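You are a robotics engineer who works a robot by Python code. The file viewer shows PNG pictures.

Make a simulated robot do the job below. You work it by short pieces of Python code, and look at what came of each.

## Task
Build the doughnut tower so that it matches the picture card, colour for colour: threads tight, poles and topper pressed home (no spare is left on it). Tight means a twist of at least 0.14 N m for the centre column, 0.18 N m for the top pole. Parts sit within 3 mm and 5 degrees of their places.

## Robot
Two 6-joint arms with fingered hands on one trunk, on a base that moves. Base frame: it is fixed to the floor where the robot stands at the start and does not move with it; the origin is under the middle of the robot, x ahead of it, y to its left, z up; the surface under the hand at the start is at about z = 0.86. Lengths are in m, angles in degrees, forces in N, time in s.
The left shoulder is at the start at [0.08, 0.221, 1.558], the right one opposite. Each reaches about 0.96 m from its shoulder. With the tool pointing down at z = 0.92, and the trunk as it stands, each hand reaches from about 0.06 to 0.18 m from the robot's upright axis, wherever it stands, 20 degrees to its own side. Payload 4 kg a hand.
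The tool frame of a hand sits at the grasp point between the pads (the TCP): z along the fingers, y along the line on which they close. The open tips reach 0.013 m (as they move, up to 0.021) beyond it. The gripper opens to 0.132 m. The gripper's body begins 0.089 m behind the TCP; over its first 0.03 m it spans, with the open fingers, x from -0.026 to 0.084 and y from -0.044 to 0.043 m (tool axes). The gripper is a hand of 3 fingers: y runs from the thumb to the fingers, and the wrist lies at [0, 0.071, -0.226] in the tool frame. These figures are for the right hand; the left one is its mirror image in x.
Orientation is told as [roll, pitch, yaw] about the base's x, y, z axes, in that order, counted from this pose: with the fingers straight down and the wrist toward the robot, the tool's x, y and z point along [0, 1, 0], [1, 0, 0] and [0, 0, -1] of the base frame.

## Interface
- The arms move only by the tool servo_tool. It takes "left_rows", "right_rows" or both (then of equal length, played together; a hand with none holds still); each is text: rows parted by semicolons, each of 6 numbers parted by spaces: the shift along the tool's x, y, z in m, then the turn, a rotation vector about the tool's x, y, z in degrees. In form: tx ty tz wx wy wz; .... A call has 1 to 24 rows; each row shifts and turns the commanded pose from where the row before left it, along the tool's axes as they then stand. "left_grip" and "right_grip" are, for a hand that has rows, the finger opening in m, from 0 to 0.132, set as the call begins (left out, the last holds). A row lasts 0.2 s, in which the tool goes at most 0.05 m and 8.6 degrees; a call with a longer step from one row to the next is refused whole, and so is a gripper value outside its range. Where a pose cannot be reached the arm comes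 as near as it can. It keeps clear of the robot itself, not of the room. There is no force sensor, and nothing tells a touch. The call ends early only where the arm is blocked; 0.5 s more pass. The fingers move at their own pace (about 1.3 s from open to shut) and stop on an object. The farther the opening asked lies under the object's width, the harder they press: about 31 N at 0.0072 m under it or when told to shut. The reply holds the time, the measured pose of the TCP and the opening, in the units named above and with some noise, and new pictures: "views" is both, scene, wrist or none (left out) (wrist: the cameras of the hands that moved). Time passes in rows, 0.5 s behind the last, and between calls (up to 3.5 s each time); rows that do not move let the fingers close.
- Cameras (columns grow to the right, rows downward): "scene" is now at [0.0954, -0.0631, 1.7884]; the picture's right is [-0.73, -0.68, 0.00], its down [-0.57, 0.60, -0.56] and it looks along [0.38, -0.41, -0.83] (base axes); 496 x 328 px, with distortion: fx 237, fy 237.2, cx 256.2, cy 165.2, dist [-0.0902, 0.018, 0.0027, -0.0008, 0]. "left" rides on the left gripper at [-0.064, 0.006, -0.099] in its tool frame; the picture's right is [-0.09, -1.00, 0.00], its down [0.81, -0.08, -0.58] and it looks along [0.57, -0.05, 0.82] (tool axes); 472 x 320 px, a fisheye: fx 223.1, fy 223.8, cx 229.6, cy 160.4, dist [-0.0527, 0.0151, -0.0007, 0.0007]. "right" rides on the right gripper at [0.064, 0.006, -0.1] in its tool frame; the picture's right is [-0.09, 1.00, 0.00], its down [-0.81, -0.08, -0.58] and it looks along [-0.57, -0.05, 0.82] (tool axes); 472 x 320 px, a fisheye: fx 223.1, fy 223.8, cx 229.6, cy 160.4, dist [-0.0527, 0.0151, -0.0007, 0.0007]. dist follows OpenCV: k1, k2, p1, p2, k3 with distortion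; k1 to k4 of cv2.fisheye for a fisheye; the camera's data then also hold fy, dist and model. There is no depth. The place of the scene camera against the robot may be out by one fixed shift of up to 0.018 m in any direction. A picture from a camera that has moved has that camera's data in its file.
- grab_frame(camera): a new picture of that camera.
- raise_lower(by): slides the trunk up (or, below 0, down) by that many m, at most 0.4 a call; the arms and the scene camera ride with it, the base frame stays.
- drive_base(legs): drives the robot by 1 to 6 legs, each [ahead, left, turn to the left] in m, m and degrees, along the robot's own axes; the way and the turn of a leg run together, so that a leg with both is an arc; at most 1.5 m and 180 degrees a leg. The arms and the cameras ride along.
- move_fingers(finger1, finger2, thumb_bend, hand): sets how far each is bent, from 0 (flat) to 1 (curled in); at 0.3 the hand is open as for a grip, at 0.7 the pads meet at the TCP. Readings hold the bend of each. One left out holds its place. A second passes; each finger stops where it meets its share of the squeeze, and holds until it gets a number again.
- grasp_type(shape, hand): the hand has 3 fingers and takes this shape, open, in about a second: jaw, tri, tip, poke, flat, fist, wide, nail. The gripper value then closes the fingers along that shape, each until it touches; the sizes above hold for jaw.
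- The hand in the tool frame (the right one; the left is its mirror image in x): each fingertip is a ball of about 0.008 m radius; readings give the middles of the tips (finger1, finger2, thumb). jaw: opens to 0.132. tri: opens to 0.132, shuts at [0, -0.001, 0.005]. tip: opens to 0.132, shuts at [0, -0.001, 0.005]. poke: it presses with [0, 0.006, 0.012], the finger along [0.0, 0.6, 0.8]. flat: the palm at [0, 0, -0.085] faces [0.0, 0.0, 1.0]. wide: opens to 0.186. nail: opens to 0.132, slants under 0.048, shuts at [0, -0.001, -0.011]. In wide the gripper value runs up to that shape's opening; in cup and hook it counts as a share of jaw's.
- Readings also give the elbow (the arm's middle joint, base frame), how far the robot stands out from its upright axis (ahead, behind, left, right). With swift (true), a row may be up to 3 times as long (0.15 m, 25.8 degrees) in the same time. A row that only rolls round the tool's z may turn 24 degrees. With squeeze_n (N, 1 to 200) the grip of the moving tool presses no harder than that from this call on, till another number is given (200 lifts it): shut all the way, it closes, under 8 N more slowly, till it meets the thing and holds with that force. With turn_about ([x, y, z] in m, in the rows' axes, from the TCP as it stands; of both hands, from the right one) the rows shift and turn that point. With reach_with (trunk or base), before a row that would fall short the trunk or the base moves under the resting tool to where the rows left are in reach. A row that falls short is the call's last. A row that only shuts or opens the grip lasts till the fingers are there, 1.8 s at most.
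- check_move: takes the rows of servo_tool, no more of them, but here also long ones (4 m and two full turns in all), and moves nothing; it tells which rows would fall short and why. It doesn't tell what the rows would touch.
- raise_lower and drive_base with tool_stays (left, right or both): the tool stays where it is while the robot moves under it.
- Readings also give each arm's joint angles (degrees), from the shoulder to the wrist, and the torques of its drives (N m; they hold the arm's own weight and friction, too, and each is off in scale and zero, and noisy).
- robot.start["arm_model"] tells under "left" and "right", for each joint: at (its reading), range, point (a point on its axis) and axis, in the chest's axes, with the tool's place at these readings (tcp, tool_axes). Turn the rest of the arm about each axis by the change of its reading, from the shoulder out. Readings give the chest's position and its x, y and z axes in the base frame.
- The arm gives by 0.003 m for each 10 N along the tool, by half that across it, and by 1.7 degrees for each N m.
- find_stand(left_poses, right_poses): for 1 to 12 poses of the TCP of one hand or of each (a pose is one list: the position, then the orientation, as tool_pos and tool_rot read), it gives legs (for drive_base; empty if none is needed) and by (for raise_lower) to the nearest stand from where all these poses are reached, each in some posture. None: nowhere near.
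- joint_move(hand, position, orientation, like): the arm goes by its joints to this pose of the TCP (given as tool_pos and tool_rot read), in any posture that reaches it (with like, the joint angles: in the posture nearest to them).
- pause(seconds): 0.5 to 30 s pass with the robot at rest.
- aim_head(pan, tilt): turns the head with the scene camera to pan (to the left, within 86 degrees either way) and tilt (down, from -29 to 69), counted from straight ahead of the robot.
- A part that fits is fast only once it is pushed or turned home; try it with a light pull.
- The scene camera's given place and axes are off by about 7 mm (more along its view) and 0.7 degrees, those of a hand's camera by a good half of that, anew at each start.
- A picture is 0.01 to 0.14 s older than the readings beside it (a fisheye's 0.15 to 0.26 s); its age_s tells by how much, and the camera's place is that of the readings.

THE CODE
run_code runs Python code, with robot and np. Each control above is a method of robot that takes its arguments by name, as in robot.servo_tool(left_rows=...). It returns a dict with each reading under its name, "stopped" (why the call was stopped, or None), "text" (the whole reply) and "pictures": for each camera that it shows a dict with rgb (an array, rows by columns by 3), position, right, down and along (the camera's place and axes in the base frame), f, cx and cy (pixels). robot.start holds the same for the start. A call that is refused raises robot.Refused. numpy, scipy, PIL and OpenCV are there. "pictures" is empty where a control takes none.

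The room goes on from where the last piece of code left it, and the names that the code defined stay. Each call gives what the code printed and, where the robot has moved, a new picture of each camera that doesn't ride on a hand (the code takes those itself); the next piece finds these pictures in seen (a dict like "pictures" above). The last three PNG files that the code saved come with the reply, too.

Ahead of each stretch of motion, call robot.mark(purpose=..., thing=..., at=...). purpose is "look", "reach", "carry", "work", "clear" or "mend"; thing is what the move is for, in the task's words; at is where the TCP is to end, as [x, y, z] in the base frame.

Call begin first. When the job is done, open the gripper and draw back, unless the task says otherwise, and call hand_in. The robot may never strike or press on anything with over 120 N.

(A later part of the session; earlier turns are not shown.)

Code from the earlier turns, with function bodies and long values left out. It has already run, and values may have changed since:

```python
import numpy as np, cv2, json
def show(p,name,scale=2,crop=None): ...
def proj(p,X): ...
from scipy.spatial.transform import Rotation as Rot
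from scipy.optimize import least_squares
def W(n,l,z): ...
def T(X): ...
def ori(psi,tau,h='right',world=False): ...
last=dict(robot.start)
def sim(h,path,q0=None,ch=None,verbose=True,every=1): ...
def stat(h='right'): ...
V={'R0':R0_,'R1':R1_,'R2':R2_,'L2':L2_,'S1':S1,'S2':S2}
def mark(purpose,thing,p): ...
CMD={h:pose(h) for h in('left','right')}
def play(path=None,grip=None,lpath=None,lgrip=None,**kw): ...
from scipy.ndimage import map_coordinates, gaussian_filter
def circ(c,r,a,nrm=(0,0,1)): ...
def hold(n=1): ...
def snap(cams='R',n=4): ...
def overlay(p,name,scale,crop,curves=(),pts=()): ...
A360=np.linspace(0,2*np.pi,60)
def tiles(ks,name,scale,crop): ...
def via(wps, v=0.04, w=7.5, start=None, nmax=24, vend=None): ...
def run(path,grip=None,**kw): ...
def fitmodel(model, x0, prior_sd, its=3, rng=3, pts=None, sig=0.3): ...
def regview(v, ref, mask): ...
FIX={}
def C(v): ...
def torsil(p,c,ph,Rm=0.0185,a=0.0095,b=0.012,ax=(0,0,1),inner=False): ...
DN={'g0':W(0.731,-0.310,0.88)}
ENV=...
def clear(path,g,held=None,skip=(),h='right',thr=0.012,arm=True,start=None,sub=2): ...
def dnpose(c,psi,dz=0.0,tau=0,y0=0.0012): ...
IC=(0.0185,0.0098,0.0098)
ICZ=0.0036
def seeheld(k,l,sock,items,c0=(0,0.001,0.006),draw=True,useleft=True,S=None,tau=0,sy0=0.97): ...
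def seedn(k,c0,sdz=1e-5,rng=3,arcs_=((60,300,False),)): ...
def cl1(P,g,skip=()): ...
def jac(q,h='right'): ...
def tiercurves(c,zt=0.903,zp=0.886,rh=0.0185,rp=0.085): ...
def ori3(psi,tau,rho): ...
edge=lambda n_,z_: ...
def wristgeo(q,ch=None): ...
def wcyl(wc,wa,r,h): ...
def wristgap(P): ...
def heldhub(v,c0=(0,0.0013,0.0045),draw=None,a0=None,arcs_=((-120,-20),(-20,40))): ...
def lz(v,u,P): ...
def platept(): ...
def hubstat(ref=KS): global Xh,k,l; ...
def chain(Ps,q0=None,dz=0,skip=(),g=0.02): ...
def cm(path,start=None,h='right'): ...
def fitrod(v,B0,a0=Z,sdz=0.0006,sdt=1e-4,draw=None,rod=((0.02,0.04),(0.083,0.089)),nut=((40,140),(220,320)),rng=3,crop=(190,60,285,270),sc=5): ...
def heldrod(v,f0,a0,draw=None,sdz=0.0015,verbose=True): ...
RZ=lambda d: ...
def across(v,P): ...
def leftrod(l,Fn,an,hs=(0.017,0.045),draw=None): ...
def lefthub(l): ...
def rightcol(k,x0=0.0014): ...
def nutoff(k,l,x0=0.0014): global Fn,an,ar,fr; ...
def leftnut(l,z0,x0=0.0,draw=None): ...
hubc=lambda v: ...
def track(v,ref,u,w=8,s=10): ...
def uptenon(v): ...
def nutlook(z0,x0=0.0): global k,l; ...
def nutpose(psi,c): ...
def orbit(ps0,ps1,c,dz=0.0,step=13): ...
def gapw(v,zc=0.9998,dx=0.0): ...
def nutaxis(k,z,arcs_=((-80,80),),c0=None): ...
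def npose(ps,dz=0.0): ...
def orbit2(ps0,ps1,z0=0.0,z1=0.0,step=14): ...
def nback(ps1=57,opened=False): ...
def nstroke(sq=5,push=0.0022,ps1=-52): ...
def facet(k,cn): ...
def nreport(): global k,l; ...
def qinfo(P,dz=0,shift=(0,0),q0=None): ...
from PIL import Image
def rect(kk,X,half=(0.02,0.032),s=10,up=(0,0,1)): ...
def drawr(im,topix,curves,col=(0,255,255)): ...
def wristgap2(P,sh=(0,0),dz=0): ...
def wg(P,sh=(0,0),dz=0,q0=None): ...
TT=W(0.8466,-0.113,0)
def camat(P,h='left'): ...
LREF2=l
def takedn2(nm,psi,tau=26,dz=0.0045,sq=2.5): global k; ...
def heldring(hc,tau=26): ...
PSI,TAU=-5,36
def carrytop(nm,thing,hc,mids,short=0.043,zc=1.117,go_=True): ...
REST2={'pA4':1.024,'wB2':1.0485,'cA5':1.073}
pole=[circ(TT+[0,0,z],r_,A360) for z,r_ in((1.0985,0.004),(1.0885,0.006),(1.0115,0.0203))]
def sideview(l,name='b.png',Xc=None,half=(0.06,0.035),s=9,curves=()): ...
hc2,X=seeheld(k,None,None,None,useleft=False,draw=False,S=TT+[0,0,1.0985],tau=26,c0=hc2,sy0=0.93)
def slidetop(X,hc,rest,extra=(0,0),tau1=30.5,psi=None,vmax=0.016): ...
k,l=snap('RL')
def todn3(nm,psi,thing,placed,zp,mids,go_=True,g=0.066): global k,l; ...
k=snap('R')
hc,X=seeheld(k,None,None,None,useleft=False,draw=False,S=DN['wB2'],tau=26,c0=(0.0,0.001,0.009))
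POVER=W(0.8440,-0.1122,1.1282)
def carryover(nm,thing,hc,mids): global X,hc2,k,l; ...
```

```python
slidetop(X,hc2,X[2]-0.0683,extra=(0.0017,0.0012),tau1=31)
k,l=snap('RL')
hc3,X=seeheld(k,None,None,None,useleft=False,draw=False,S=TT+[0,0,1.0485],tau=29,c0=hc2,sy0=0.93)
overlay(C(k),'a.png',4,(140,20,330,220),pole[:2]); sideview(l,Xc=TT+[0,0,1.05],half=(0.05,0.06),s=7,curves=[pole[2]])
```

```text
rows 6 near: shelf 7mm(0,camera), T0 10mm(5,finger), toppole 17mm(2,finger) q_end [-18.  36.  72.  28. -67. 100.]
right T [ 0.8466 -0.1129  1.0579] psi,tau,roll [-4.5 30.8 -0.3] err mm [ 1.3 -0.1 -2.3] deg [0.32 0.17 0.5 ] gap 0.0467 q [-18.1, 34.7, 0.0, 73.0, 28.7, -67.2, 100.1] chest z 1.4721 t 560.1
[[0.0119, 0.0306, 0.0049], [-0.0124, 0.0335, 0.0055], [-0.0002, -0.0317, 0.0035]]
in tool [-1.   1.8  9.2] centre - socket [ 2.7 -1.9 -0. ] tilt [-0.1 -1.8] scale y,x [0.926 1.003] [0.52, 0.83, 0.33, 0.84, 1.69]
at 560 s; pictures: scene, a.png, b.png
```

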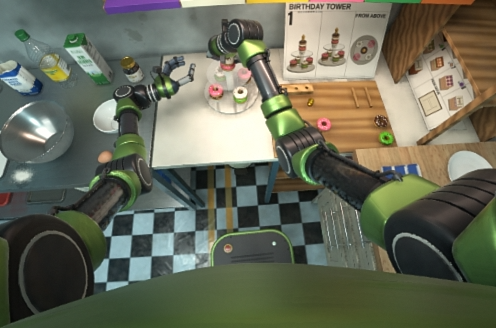

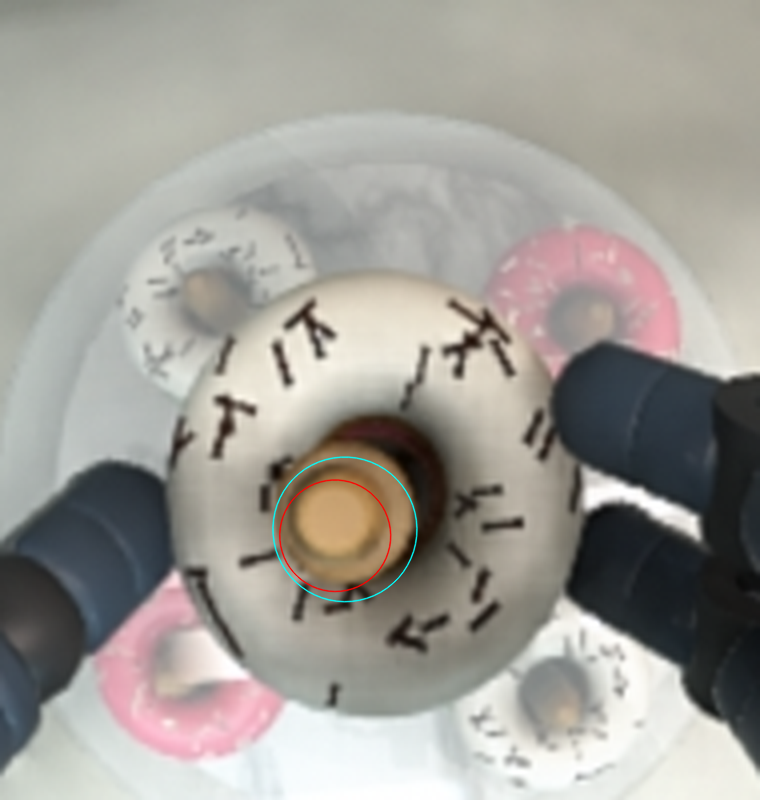

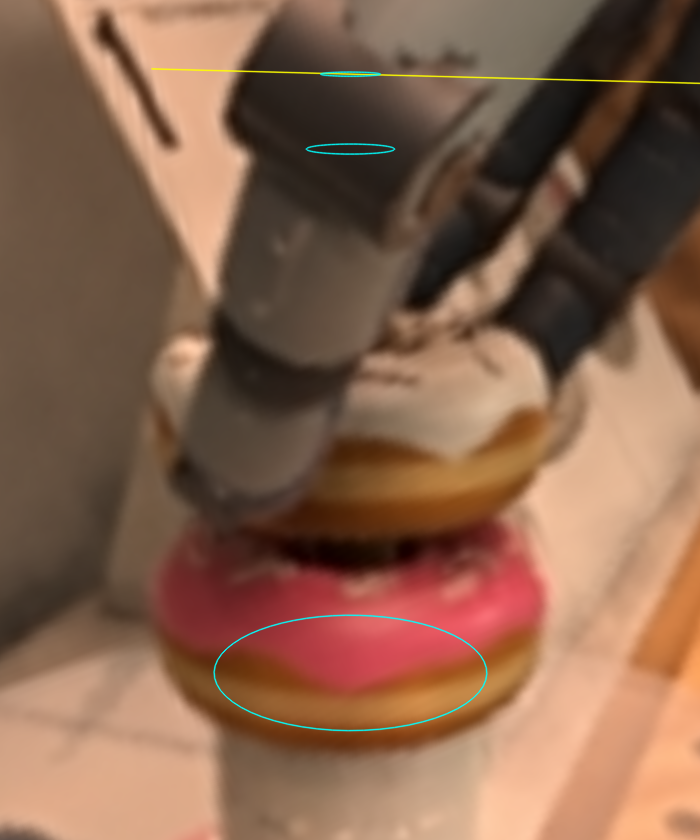

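```python
p,R=CMD['right']; play([(p+W(-0.0003,0.002,-0.002),R)]); stat()
ka,la=snap('RL')
mark('clear','white doughnut',W(0.775,-0.12,1.07))
play(hold(),0.07,squeeze_n=8); stat()
k,l=snap('RL')
a,_=rect(la,TT+[0,0,1.04],(0.04,0.04),7); b_,tp=rect(l,TT+[0,0,1.04],(0.04,0.04),7); Image.fromarray(np.hstack([a,b_])).save('b.png')
tiles([ka,k],'a.png',4,(160,60,310,220))
```

```text
right T [ 0.8449 -0.1095  1.055 ] psi,tau,roll [-4.5 30.8 -0.3] err mm [-0.1  1.3 -3.2] deg [0.32 0.17 0.5 ] gap 0.0467 q [-18.4, 34.8, 0.0, 72.5, 28.5, -66.7, 100.1] chest z 1.4721 t 560.8
right T [ 0.8436 -0.1105  1.0549] psi,tau,roll [-4.5 30.8 -0.5] err mm [-1.4  0.4 -3.3] deg [0.51 0.16 0.5 ] gap 0.0696 q [-18.3, 34.8, 0.0, 72.4, 28.7, -66.6, 100.0] chest z 1.4721 t 562.1
at 562 s; pictures: scene, b.png, a.png
```

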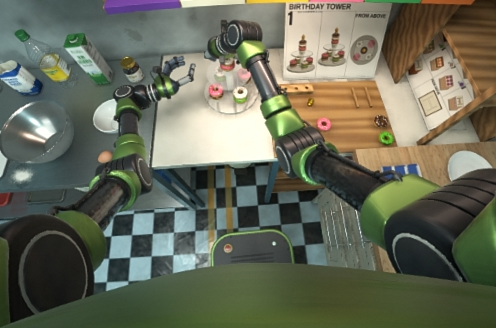

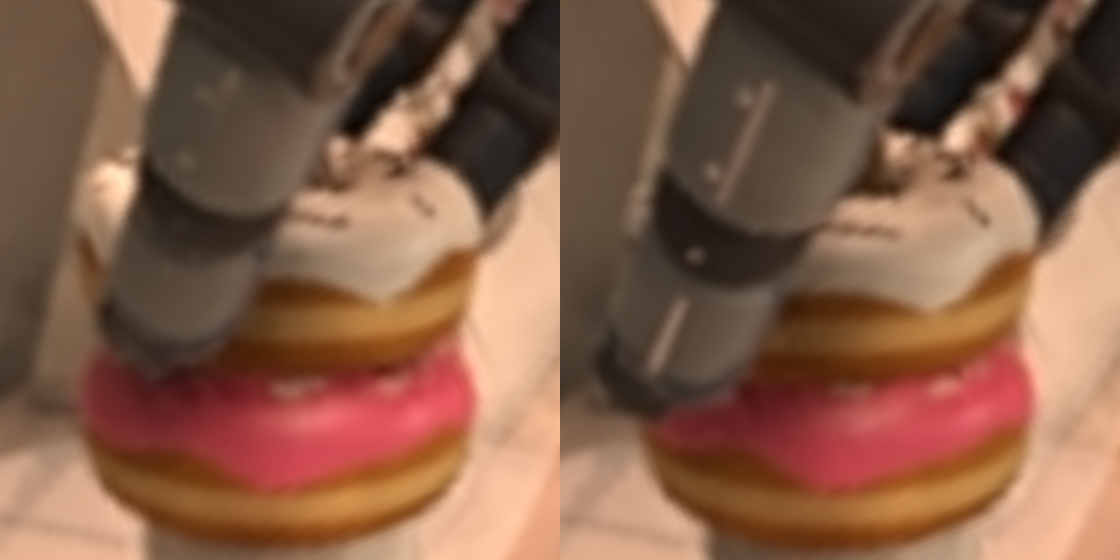

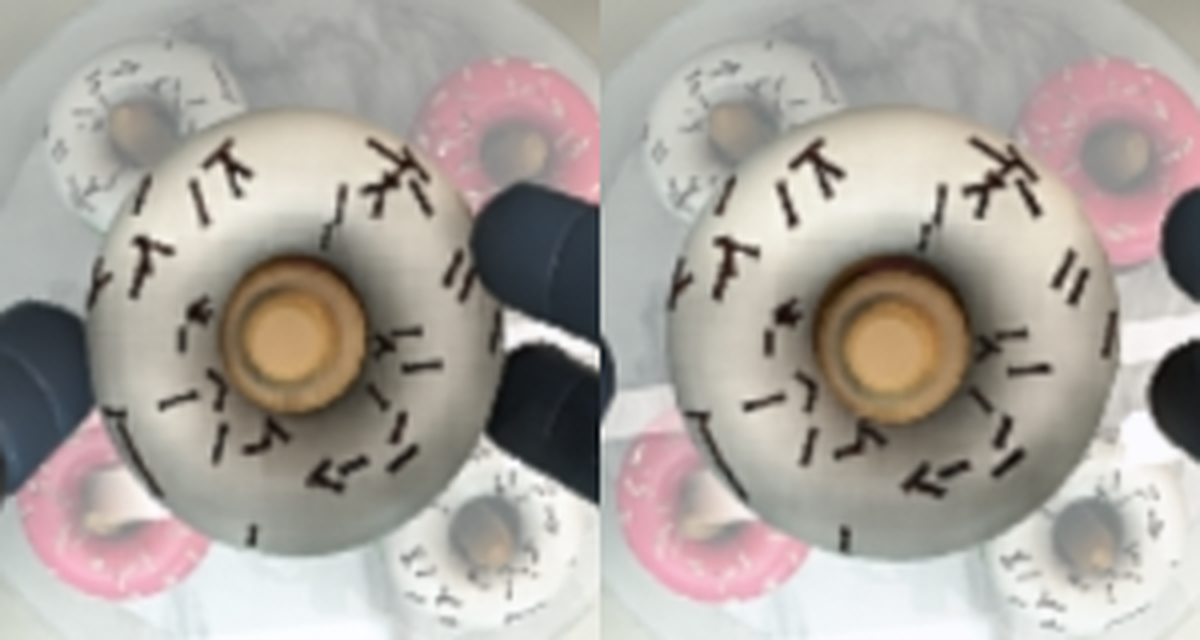

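```python
todn3('cA5',-18,'chocolate doughnut','T1',1.0485,[(W(0.68,-0.40,1.04),ori(-11,28))])
```

```text
rows 22 near: T1 5mm(0,finger), T0 15mm(0,finger), cA5 18mm(21,finger), toppole 26mm(0,finger) q_end [ 48.  22.  71.  47. -94.  54.]
[-68. -70. -73. -75. -77. -79. -81. -83. -86. -88. -90. -92. -94. -95. -97. -97. -98. -97. -97. -96. -95. -94.]
every row is in reach
right fi 22
right T [ 0.6391 -0.7065  0.9184] psi,tau,roll [-17.6  25.9   0. ] err mm [ 2.9 -0.3 -3.1] deg [0.03 0.1  0.4 ] gap 0.0701 q [47.7, 22.2, 0.0, 71.3, 46.7, -93.9, 53.8] chest z 1.4719 t 567.7
seen - noted [ 0.6  1.5 -1. ] [0.32]
at 568 s; pictures: scene, a.png, b.png
```

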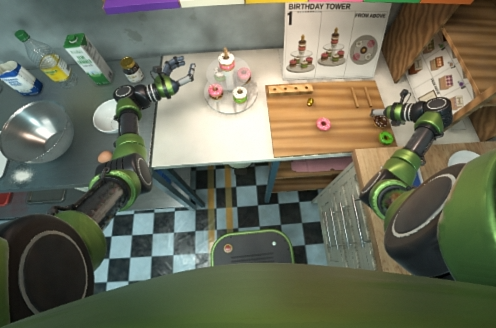

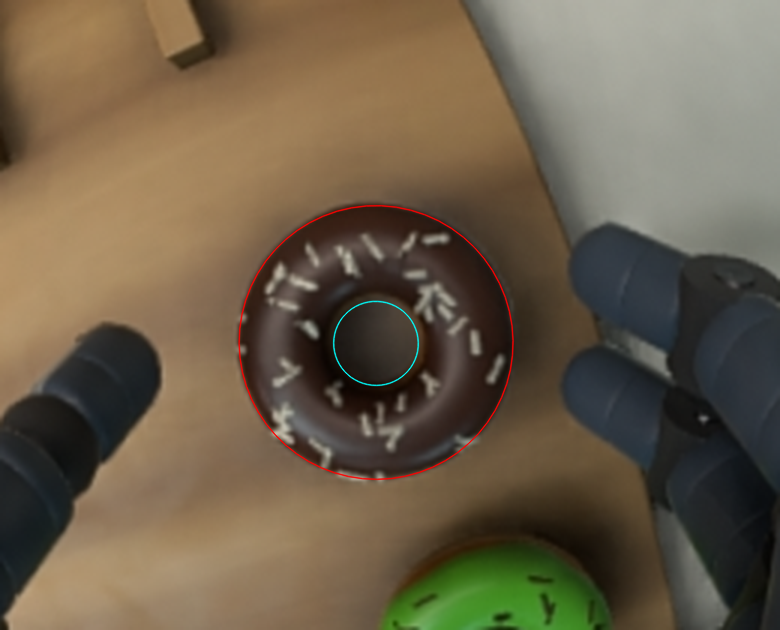

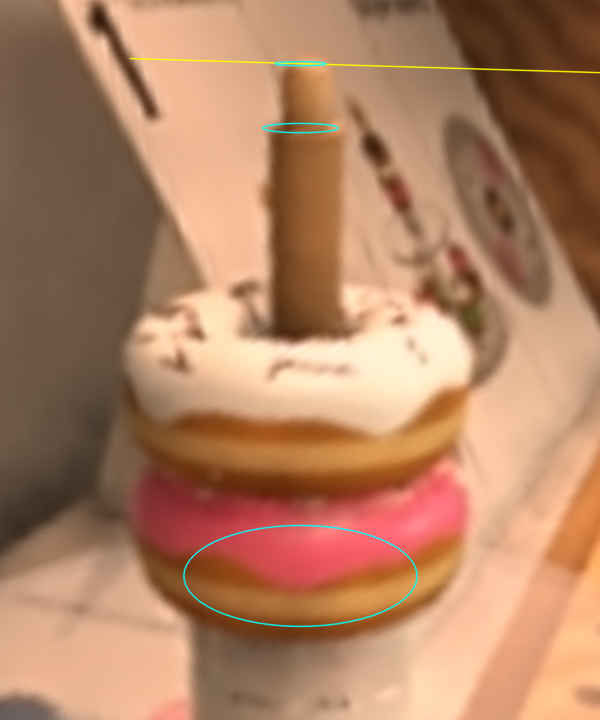

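```python
takedn2('cA5',-18)
k=snap('R'); hc,X=seeheld(k,None,None,None,useleft=False,draw=False,S=DN['cA5'],tau=26,c0=(0.0,0.001,0.009))
show(V[k],'a.png',4,(110,30,370,240))
```

```text
cA5 seen - noted [ 0.6  1.5 -1. ] [0.32] hand off [ 2.8  1.3 -4.1] [ 2.9 -0.3 -3.1]
balls z [0.89, 0.8805, 0.8876]
right T [ 0.6347 -0.7074  0.891 ] psi,tau,roll [-17.6  26.    0.3] err mm [ 0.6 -1.4 -4.6] deg [-0.29  0.09  0.4 ] gap 0.0527 q [47.9, 22.3, 0.0, 67.0, 46.3, -91.0, 50.5] chest z 1.4719 t 570.4
[[0.0119, 0.0344, 0.0055], [-0.0118, 0.0351, 0.0049], [-0.0002, -0.0347, 0.0044]]
in tool [0.3 1.1 8.6] centre - socket [ 0.1 -2.3  0.2] tilt [ 3.7 -3. ] scale y,x [0.978 1.002] [1.08, 0.88, 0.54, 1.0, 0.91]
at 570 s; pictures: scene, a.png
```

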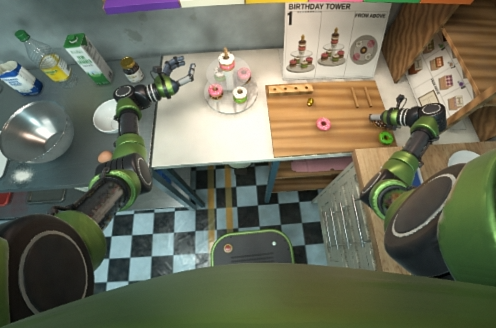

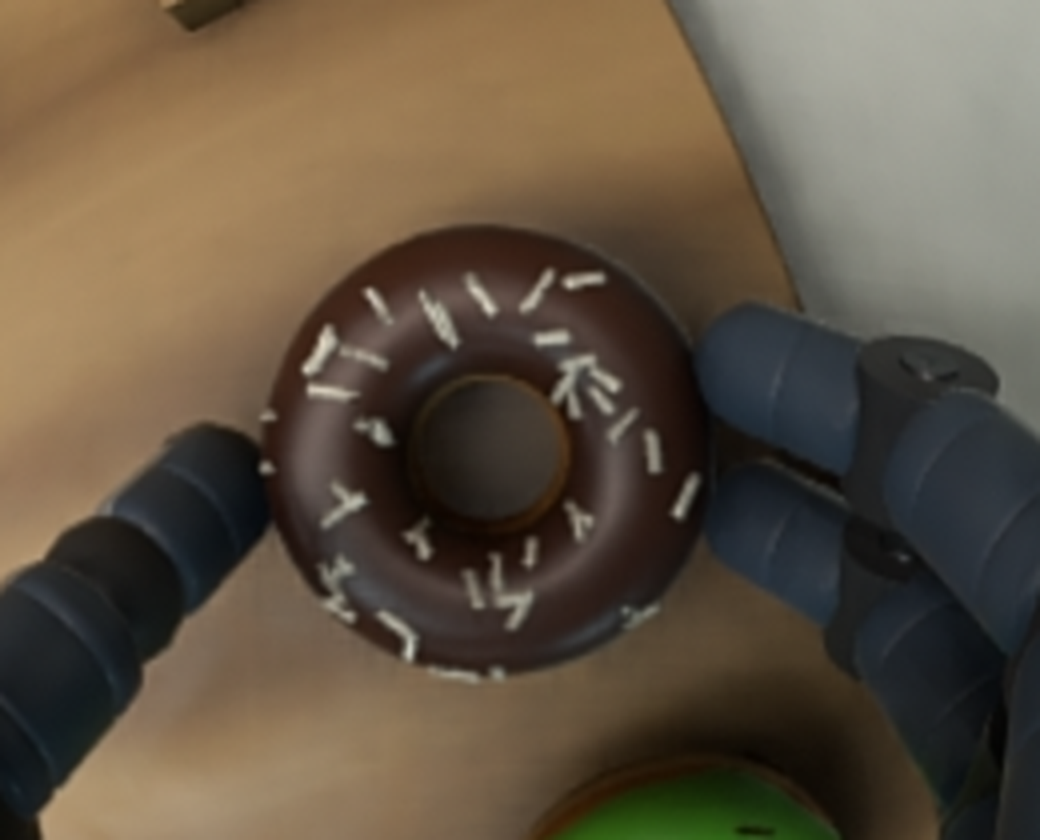

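```python
k0=k; k=snap('R'); hc,X=seeheld(k,None,None,None,useleft=False,draw=False,S=DN['cA5'],tau=26,c0=(0.0,0.001,0.009))
r=robot.grab_frame(camera='right'); print({k_:r[k_] for k_ in r if 'right_finger' in k_})
tiles([k0,k],'c.png',3,(130,60,340,220))
g_=r.get('right_finger_gap',0.05)
if g_<0.0535: carryover('cA5','chocolate doughnut',hc,[(W(0.67,-0.47,1.03),ori(-12,31))])
```

```text
in tool [0.3 1.2 8.5] centre - socket [ 0.1 -2.4  0.3] tilt [ 3.7 -3. ] scale y,x [0.979 1.001] [1.06, 0.81, 0.57, 1.11, 0.81]
{}
rows 22 near: shelf 3mm(20,camera), toppole 9mm(21,held), gB5 22mm(0,held) q_end [-19.  36.  81.  25. -71. 103.]
[-93. -95. -97. -97. -98. -97. -96. -94. -93. -91. -90. -88. -86. -85. -84. -82. -81. -79. -78. -75. -73. -71.]   45  j6 -70
every row is in reach
right fi
[[0.7531, -0.1539, 1.1218], [0.772, -0.1347, 1.1257], [0.7952, -0.1185, 1.1284], [0.8231, -0.1127, 1.1285], [0.844, -0.1122, 1.1282]]
right T [ 0.8434 -0.1109  1.1256] psi,tau,roll [-4.9 35.9 -0.2] err mm [-0.6  1.3 -2.6] deg [0.21 0.08 0.1 ] gap 0.0466 q [-19.0, 34.8, 0.0, 82.7, 25.3, -71.4, 103.0] chest z 1.4723 t 576.1
[[0.0118, 0.0306, 0.0046], [-0.0116, 0.032, 0.0048], [0.0002, -0.0307, 0.0036]]
in tool [-0.8  0.7  8.5] centre - socket [ 1.1  0.2 16.8] tilt [-5.5 -1.5] scale y,x [0.929 1.   ] [0.31, 0.47, 0.67, 0.54, 0.74]
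at 576 s; pictures: scene, c.png, a.png, b.png
```

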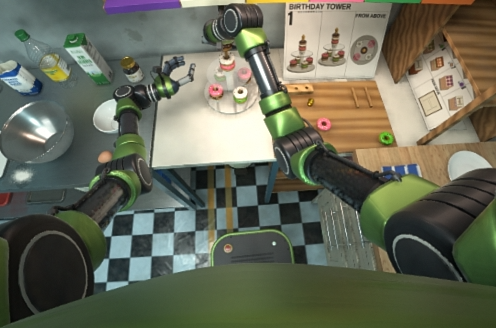

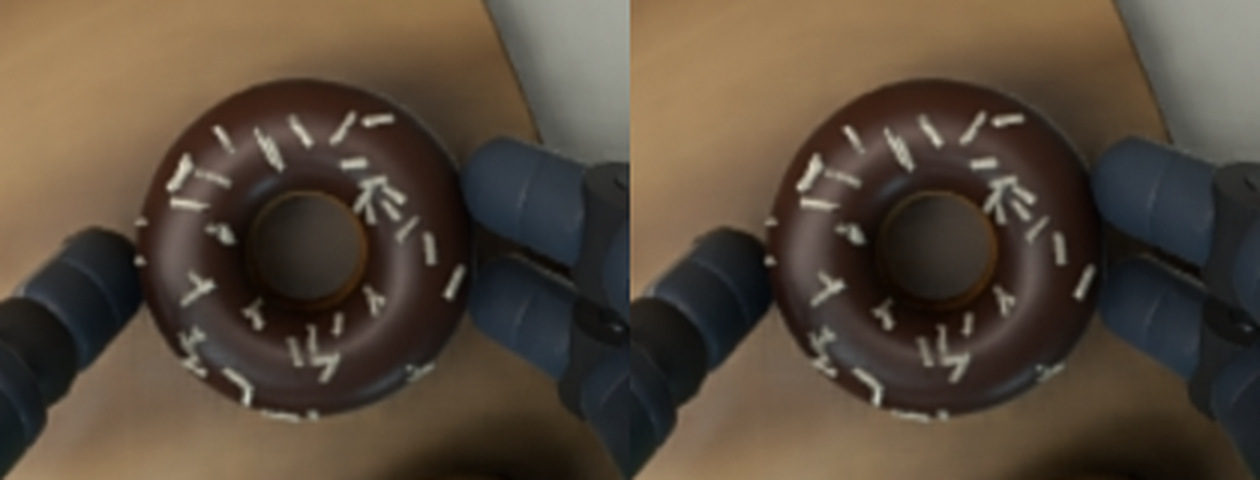

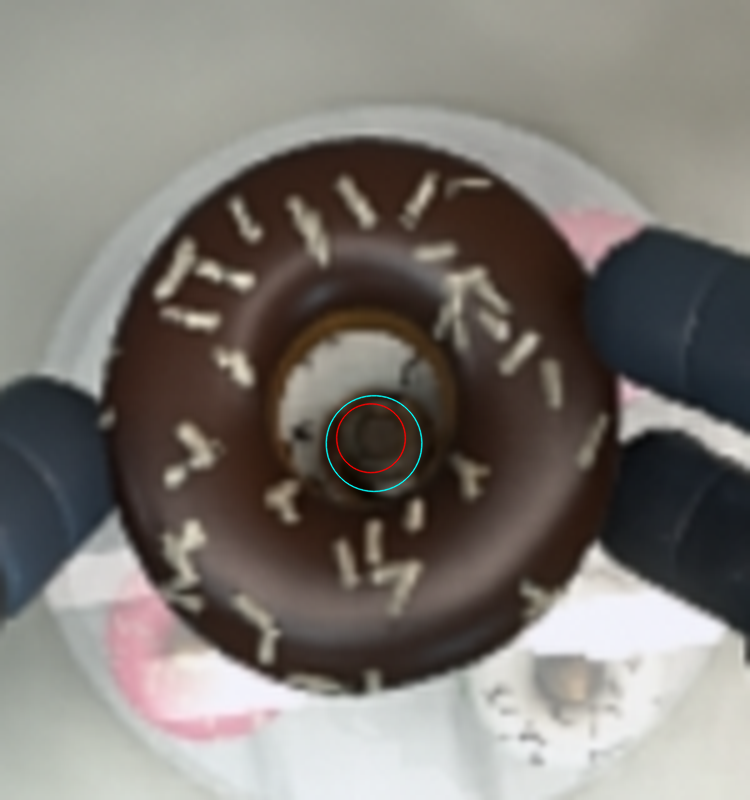

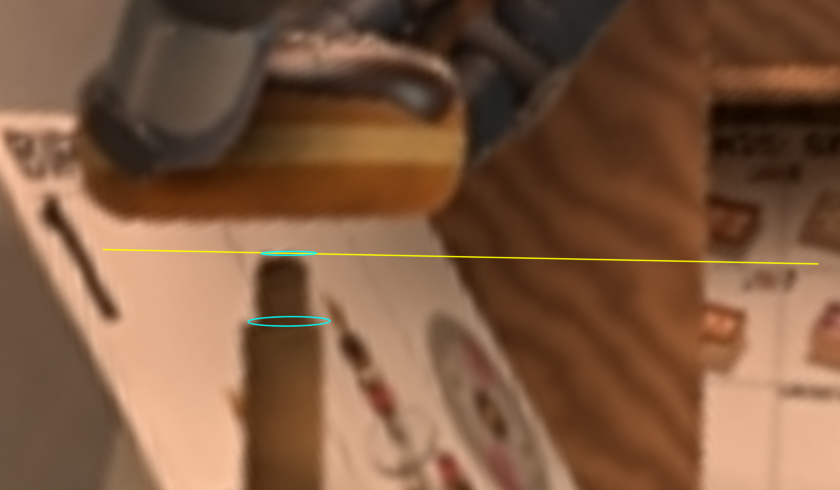

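```python
def band(l,z0=1.0,z1=1.135,ang=0):
    c=C(l); e=(c['position']-TT)*[1,1,0]; e/=np.linalg.norm(e); e=Rot.from_euler('z',ang,degrees=True).apply(e)
    zs=np.arange(z0,z1,0.00025); uv=proj(c,TT+0.028*e+np.outer(zs,[0,0,1])); im=np.asarray(c['rgb'],float)
    col=np.stack([map_coordinates(im[...,i],[uv[:,1],uv[:,0]],order=1) for i in range(3)],-1); return zs,col
ims=[]
for ang in (10,25):
    zs,col=band(l,ang=ang); im=np.repeat(col[::-1,None,:],100,1).astype(np.uint8); im=np.repeat(im,2,0).copy(); ims.append(im)
im=np.hstack(ims+[np.zeros((len(im),90,3),np.uint8)]).copy()
for z in np.arange(1.005,1.135,0.005): y=int((1.135-z)/0.00025*2); cv2.putText(im,'%.3f'%z,(215,y+4),0,0.45,(255,255,255),1); cv2.line(im,(195,y),(210,y),(255,255,255))
Image.fromarray(im).save('a.png')
```

```text
at 576 s; pictures: a.png
```

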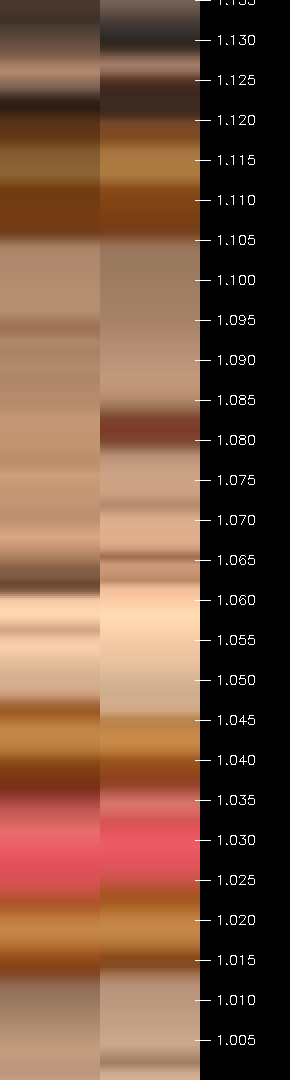

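```python
slidetop(X,hc2,X[2]-0.0472,extra=(-0.0002,-0.0005),tau1=36)
k,l=snap('RL')
hc3,X=seeheld(k,None,None,None,useleft=False,draw=False,S=TT+[0,0,1.072],tau=33,c0=hc2,sy0=0.93)
overlay(C(k),'a.png',4,(140,20,330,220),pole[:2]); sideview(l,Xc=TT+[0,0,1.06],half=(0.05,0.06),s=7)
```

```text
rows 4 near: T1 7mm(3,finger), shelf 7mm(0,camera), toppole 16mm(2,finger) q_end [-19.  33.  77.  26. -66. 100.]
right T [ 0.8424 -0.112   1.079 ] psi,tau,roll [-4.9 36.  -0.4] err mm [-0.4  1.  -2. ] deg [ 0.4  -0.03  0.1 ] gap 0.0466 q [-19.0, 32.1, 0.0, 79.0, 26.3, -65.8, 99.9] chest z 1.472 t 577.4
[[0.0118, 0.0306, 0.0046], [-0.0122, 0.0312, 0.0047], [0.0002, -0.0307, 0.0036]]
in tool [-0.4  0.9  8.7] centre - socket [-0.9 -0.5 -1.6] tilt [-0.3  7.4] scale y,x [0.931 0.999] [0.16, 0.15, 0.32, 0.53, 0.9]
at 577 s; pictures: scene, a.png, b.png
```

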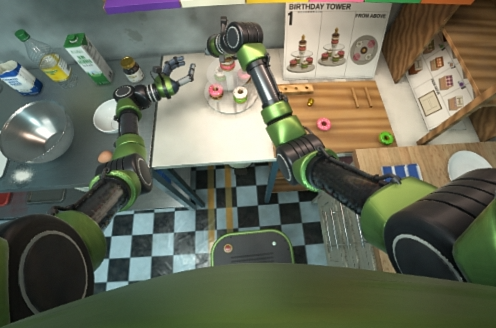

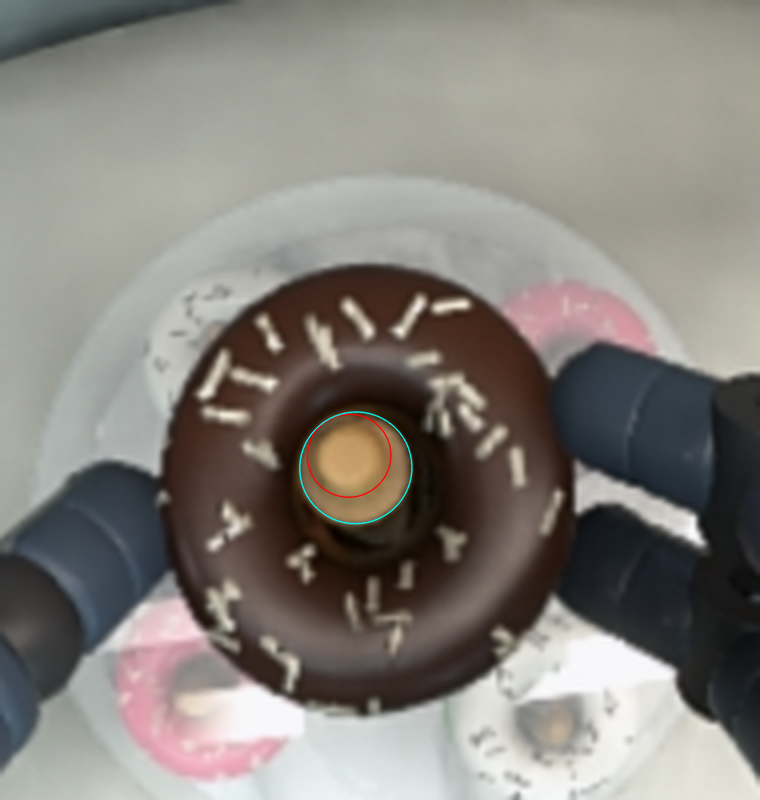

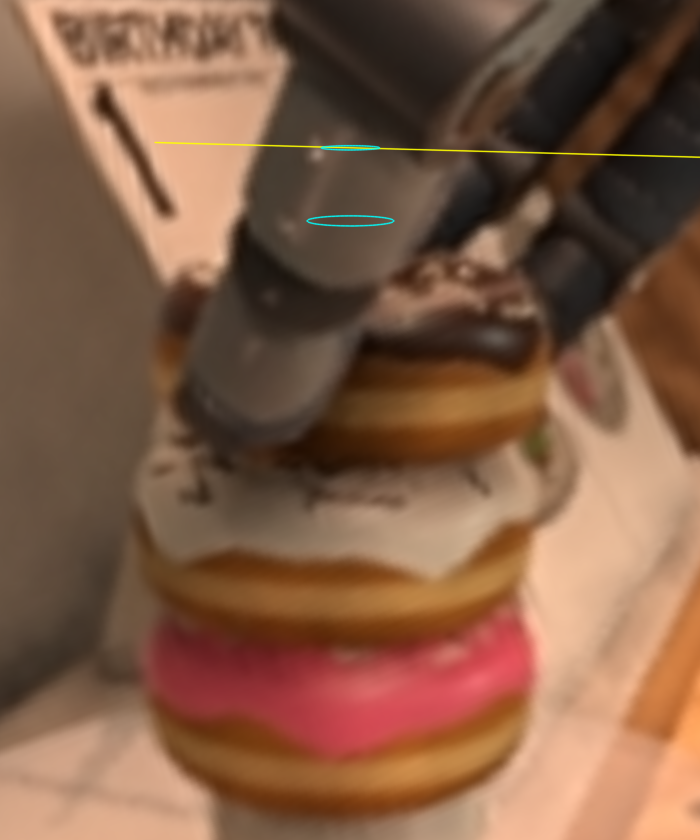

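```python
ks=[kk for kk in V if kk[0]=='L' and kk[1:].isdigit() and int(kk[1:])>=int(LREF2[1:])]; print(ks)
def fixl2(v,ref=None,patches=((250,30,320,100),(180,170,260,250))):
    ref=ref or LREF2; c0=C(ref) if ref not in FIX else FIX[ref]; src=[];dst=[]
    for m in patches:
        s=regview(v,ref,m); src.append(np.array([(m[0]+m[2])/2,(m[1]+m[3])/2])); dst.append(src[-1]+s)
    return np.array(dst)-np.array(src)
FIX[LREF2]=C(LREF2)
for kk in ks[-6:]:
    print(kk,fixl2(kk,patches=((385,165,430,215),(230,190,262,240))).round(2).tolist())
ims=[]
for kk in ks[-4:]:
    c=dict(FIX[LREF2]); c['rgb']=V[kk]['rgb']; im,tp=rect(c,TT+[0,0,1.05],(0.035,0.06),5); drawr(im,tp,[np.array([TT+[0,0,0.99],TT+[0,0,1.11]])]); ims.append(im)
Image.fromarray(np.hstack(ims)).save('a.png')
```

```text
['L239', 'L241', 'L242', 'L243', 'L244', 'L245', 'L246', 'L248', 'L249', 'L250', 'L251', 'L252', 'L255', 'L256']
L249 [[0.43, 0.22], [1.3, 0.37]]
L250 [[0.32, 0.22], [1.27, 0.54]]
L251 [[0.43, 0.21], [1.3, 0.41]]
L252 [[0.16, 0.28], [0.41, 1.07]]
L255 [[0.52, 0.14], [1.48, 0.33]]
L256 [[0.4, 0.2], [1.28, 0.48]]
at 577 s; pictures: a.png
```

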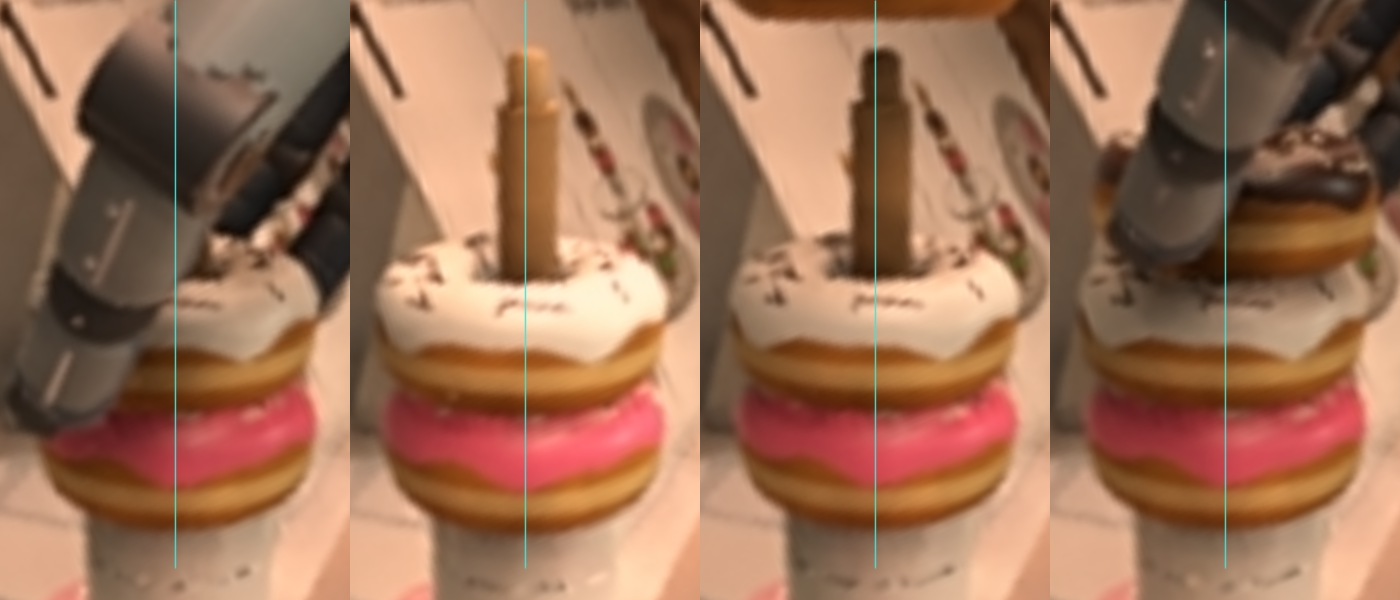

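```python
ka,la=k,l
mark('clear','chocolate doughnut',W(0.775,-0.125,1.09))
p,R=CMD['right']; play([(p+W(0.0008,0,-0.001),R)]); play(hold(),0.07,squeeze_n=8); stat()
k,l=snap('RL')
def LC(v):
    c=dict(FIX[LREF2]); c['rgb']=V[v]['rgb']; return c
a,_=rect(LC(la),TT+[0,0,1.055],(0.04,0.05),7); b_,tp=rect(LC(l),TT+[0,0,1.055],(0.04,0.05),7); Image.fromarray(np.hstack([a,b_])).save('b.png')
tiles([ka,k],'a.png',4,(160,60,310,220))
```

```text
right T [ 0.8416 -0.1123  1.0774] psi,tau,roll [-4.8 35.9 -0.2] err mm [-1.9  0.7 -2.6] deg [0.21 0.08 0.2 ] gap 0.0689 q [-19.0, 32.0, 0.0, 78.9, 26.4, -65.6, 99.8] chest z 1.472 t 579.1
at 579 s; pictures: scene, b.png, a.png
```

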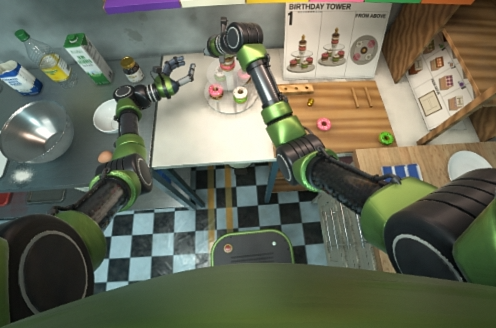

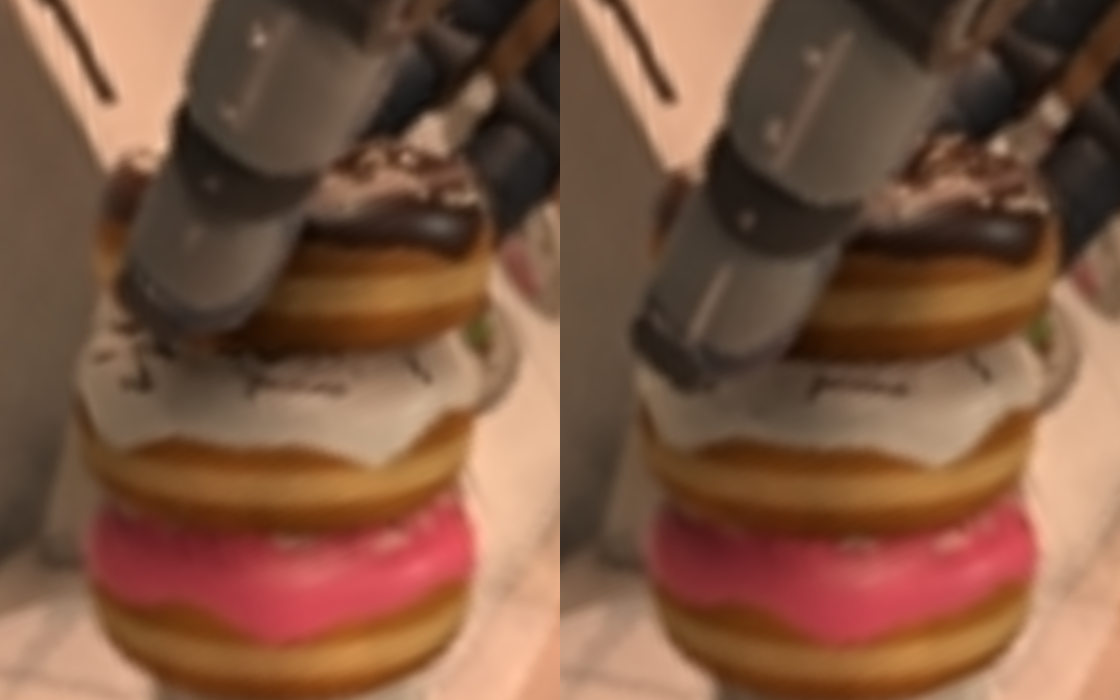

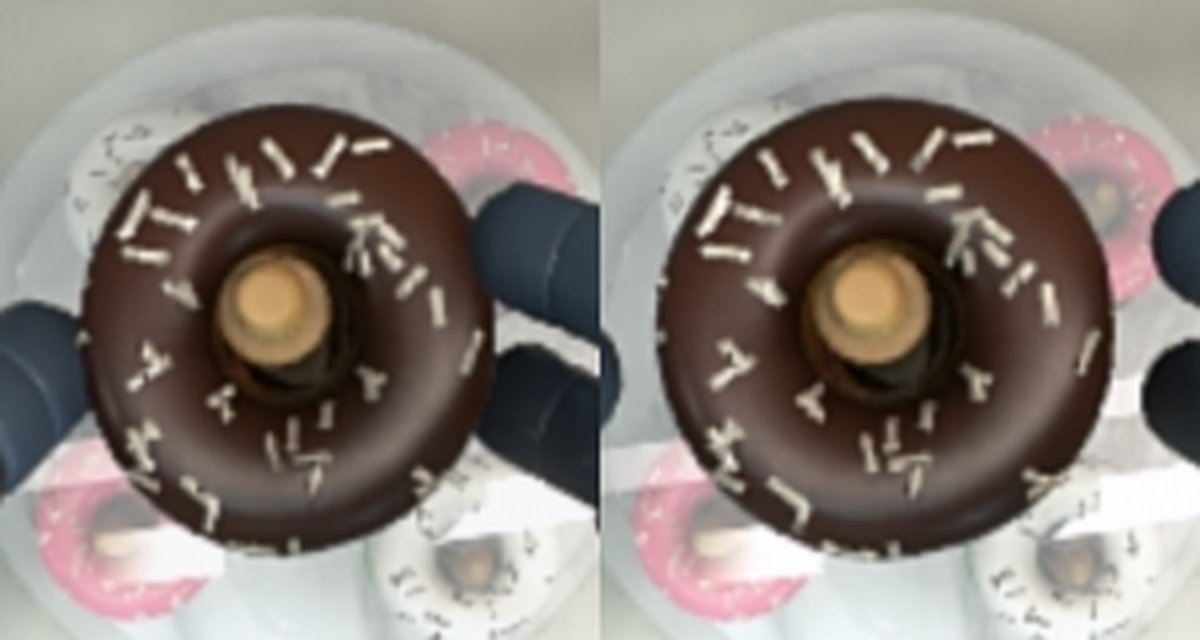

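```python
def revsil(c,B,ax,prof,side,n=8):
    # silhouette of a cone piece between profile points (r0,h0),(r1,h1)
    (r0,h0),(r1,h1)=prof; ax=np.array(ax,float); ax/=np.linalg.norm(ax); out=[]
    for u in np.linspace(0,1,n):
        r=r0+(r1-r0)*u; h=h0+(h1-h0)*u; O=B+h*ax; d=c['position']-O; dz=d@ax; e1=d-dz*ax; D=np.linalg.norm(e1); e1/=D; e2=np.cross(ax,e1)
        s=(r1-r0)/(h1-h0); cs=np.clip((r+s*dz)/D,-1,1); out.append(O+r*(cs*e1+side*np.sqrt(1-cs*cs)*e2))
    return np.array(out)
def rimarc(c,B,ax,r,h,a0,a1,n=12):
    ax=np.array(ax,float); ax/=np.linalg.norm(ax); O=B+h*ax; d=c['position']-O; e1=d-(d@ax)*ax; e1/=np.linalg.norm(e1); e2=np.cross(ax,e1); a=np.radians(np.linspace(a0,a1,n))
    return O+r*(np.outer(np.cos(a),e1)+np.outer(np.sin(a),e2))
vs=['R125','R124','R15']
def tmodel(x):
    rc,hc_,rb,hb,r1,h1,r2,h2=x[:8]; o=[]
    for i,kk in enumerate(vs):
        c=C(kk); B=W(0.745,-0.44,0.8705)+W(*x[8+2*i:10+2*i],0); ax=[0,0,1]
        o+=[(c,rimarc(c,B,ax,rc,0,-55,55)),(c,rimarc(c,B,ax,rc,hc_,-60,60)),(c,rimarc(c,B,ax,rb,hb,-70,70))]
        for sd in(-1,1):
            o+=[(c,revsil(c,B,ax,((rc,0.002),(rc,hc_-0.001)),sd,5)),(c,rimarc(c,B,ax,rb,hb,sd*80,sd*105,4))]
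            if i<2: o+=[(c,revsil(c,B,ax,((rb+(r1-rb)*0.25,hb+(h1-hb)*0.25),(r1,h1)),sd,6)),(c,revsil(c,B,ax,((r2,h2),(r2+(rb-r2)*0.6,h2+(hb-h2)*0.6)),sd,4))]
    return o
apx={'R125':(186,91),'R124':(907-720,101),'R15':(560-360,171)}
x0=np.r_[0.010,0.0095,0.0118,0.026,0.003,0.039,0.008,0.019,0,0,0,0,0,0.]
# start places from the collar's bottom centre as read off the rectified views
for i,kk in enumerate(vs):
    c=C(kk); im,tp=rect(kk,W(0.745,-0.44,0.892),s=9); tgt={'R125':(187,462),'R124':(187,465),'R15':(199,521)}[kk]
    f=lambda d:tp(rimarc(c,W(0.745,-0.44,0.8705)+W(*d,0),[0,0,1],0.010,0,0,0,1))[0]-tgt
    x0[8+2*i:10+2*i]=least_squares(f,[0,0],x_scale=1e-3).x
print(x0[8:]*1000)
x,res,E=fitmodel(tmodel,x0,[.001,.002,.001,.003,.002,.0001,.002,.0001]+[.002]*6,rng=2,its=4); print((x*1000).round(1)); print(res)
ims=[]
for i,kk in enumerate(vs):
    im,tp=rect(kk,W(0.745,-0.44,0.892),s=11); drawr(im,tp,[X for c,X in tmodel(x) if np.allclose(c['position'],C(kk)['position'])]); 
    B=W(0.745,-0.44,0.8705)+W(*x[8+2*i:10+2*i],0); drawr(im,tp,[circ(B+[0,0,0.0425],0.0015,A360)],(255,0,0)); ims.append(im)
Image.fromarray(np.hstack(ims)).save('a.png')
```

```text
[4.0316 6.8435 2.746  4.325  3.7244 4.6572]
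[10.8 10.4 12.3 27.6  2.8 39.  11.6 19.   3.9  7.1  2.7  4.4  3.8  4.3]
[0.11, 0.68, 0.75, 1.0, 0.11, 0.54, 0.52, 0.33, 0.51, 0.94, 0.51, 0.1, 0.69, 0.77, 0.2, 0.03, 0.36, 0.19, 0.12, 0.08, 0.31, 0.35, 0.1, 0.98, 0.88, 0.09, 0.09, 1.05, 0.05]
at 579 s; pictures: a.png
```

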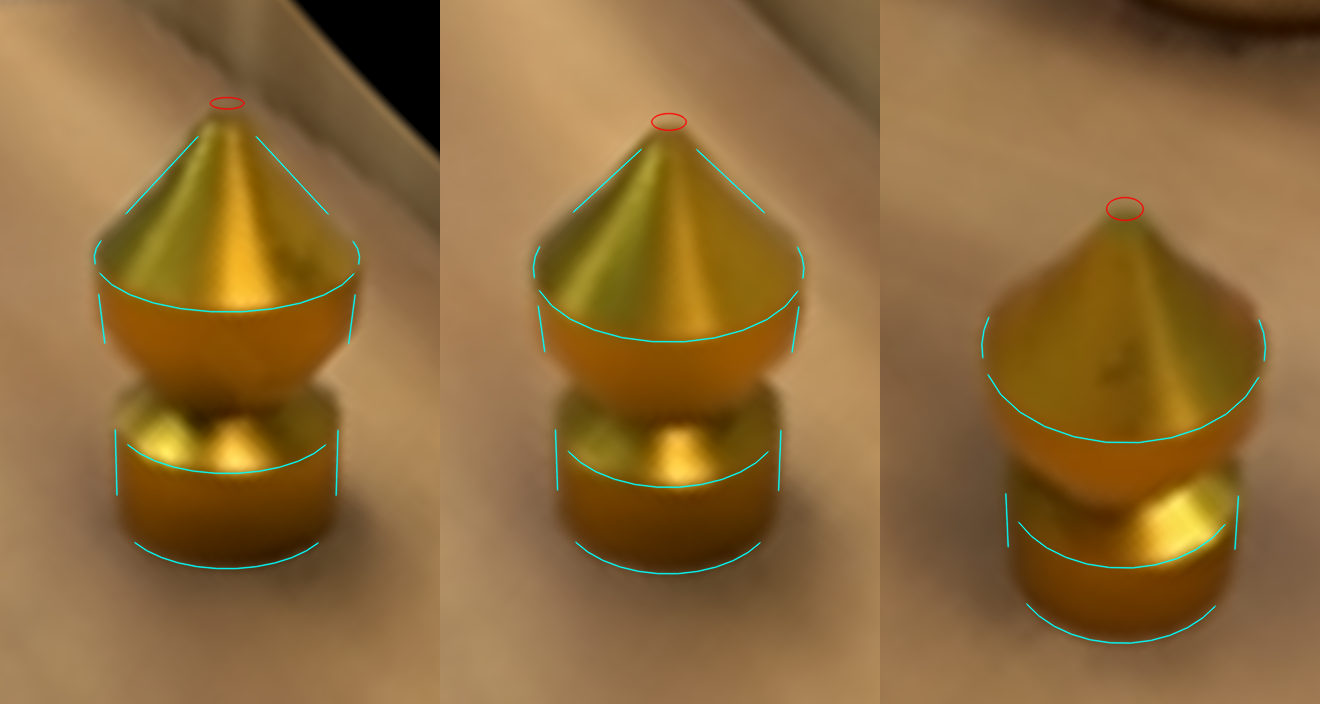

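```python
TOPB=W(0.7485,-0.4355,0.8705); ENV['topper']=('cyl',(0.7485,-0.4355),0.0123,0.87,0.913); DN['T2']=TT+[0,0,1.072]
TAUT=58
def toppose(B,psi=-5,tau=TAUT,back=0.0,h=0.0255,y0=0.0023):
    R=ori(psi,tau); return B+[0,0,h]-R@np.array([0,y0,0.005+back]),R
p,R=CMD['right']; ph,Rh=toppose(TOPB+[0,0,0.004],back=0.034)
path=via([(p+W(-0.025,0,0.008),R),(p+W(-0.075,-0.012,0.010),ori(-5,38)),(W(0.715,-0.30,1.01),ori(-5,50)),(ph+W(-0.012,0.012,0.022),Rh),(ph,Rh)])
b=clear(path,0.069,thr=0.035,sub=3); qs=sim('right',path,verbose=False); print(np.round([q[5] for q in qs])); t=cm(path[:24]); print(t[:30],len(path))
print([(n_,round(d*1000)) for n_,d in cl1(toppose(TOPB),0.044)[:4]], qinfo(toppose(TOPB)))
assert min(v[0] for v in b.values())>0.003 and t.startswith('every')
mark('reach','topper',toppose(TOPB)[0])
run(path,squeeze_n=8); stat()
k,l=snap('RL')
show(V[k],'a.png',2)
im,tp=rect(LC(l),TT+[0,0,1.06],(0.04,0.055),8); drawr(im,tp,[np.array([TT+[0,0,0.99],TT+[0,0,1.11]])]); Image.fromarray(im).save('b.png')
im,tp=rect(k,TOPB+[0,0,0.02],(0.02,0.028),14); drawr(im,tp,[circ(TOPB,0.0105,A360),circ(TOPB+[0,0,0.0276],0.0122,A360),circ(TOPB+[0,0,0.042],0.001,A360)]); Image.fromarray(im).save('c.png')
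```

```text
rows 15 near: T2 5mm(0,finger), T1 15mm(0,finger), toppole 27mm(0,finger), pA2 27mm(14,finger), tray 28mm(14,finger), topper 28mm(14,finger), T0 34mm(0,finger) q_end [ 20.  -1.  87.  64. -61.  32.]
[-67. -69. -71. -71. -70. -68. -65. -63. -61. -60. -60. -61. -61. -61. -61.]
every row is in reach
right fi 15
[('tray', 6), ('topper', 8), ('table', 17), ('pA2', 22)] j1 18 j2 4 j6 -57 in -9
right T [ 0.7165 -0.4279  0.917 ] psi,tau,roll [-4.4 57.8 -0.1] err mm [ 0.7  2.4 -3.7] deg [0.12 0.19 0.6 ] gap 0.0689 q [19.8, -0.7, 0.0, 87.1, 64.6, -61.0, 31.8] chest z 1.4728 t 583.4
at 583 s; pictures: scene, a.png, b.png, c.png
```

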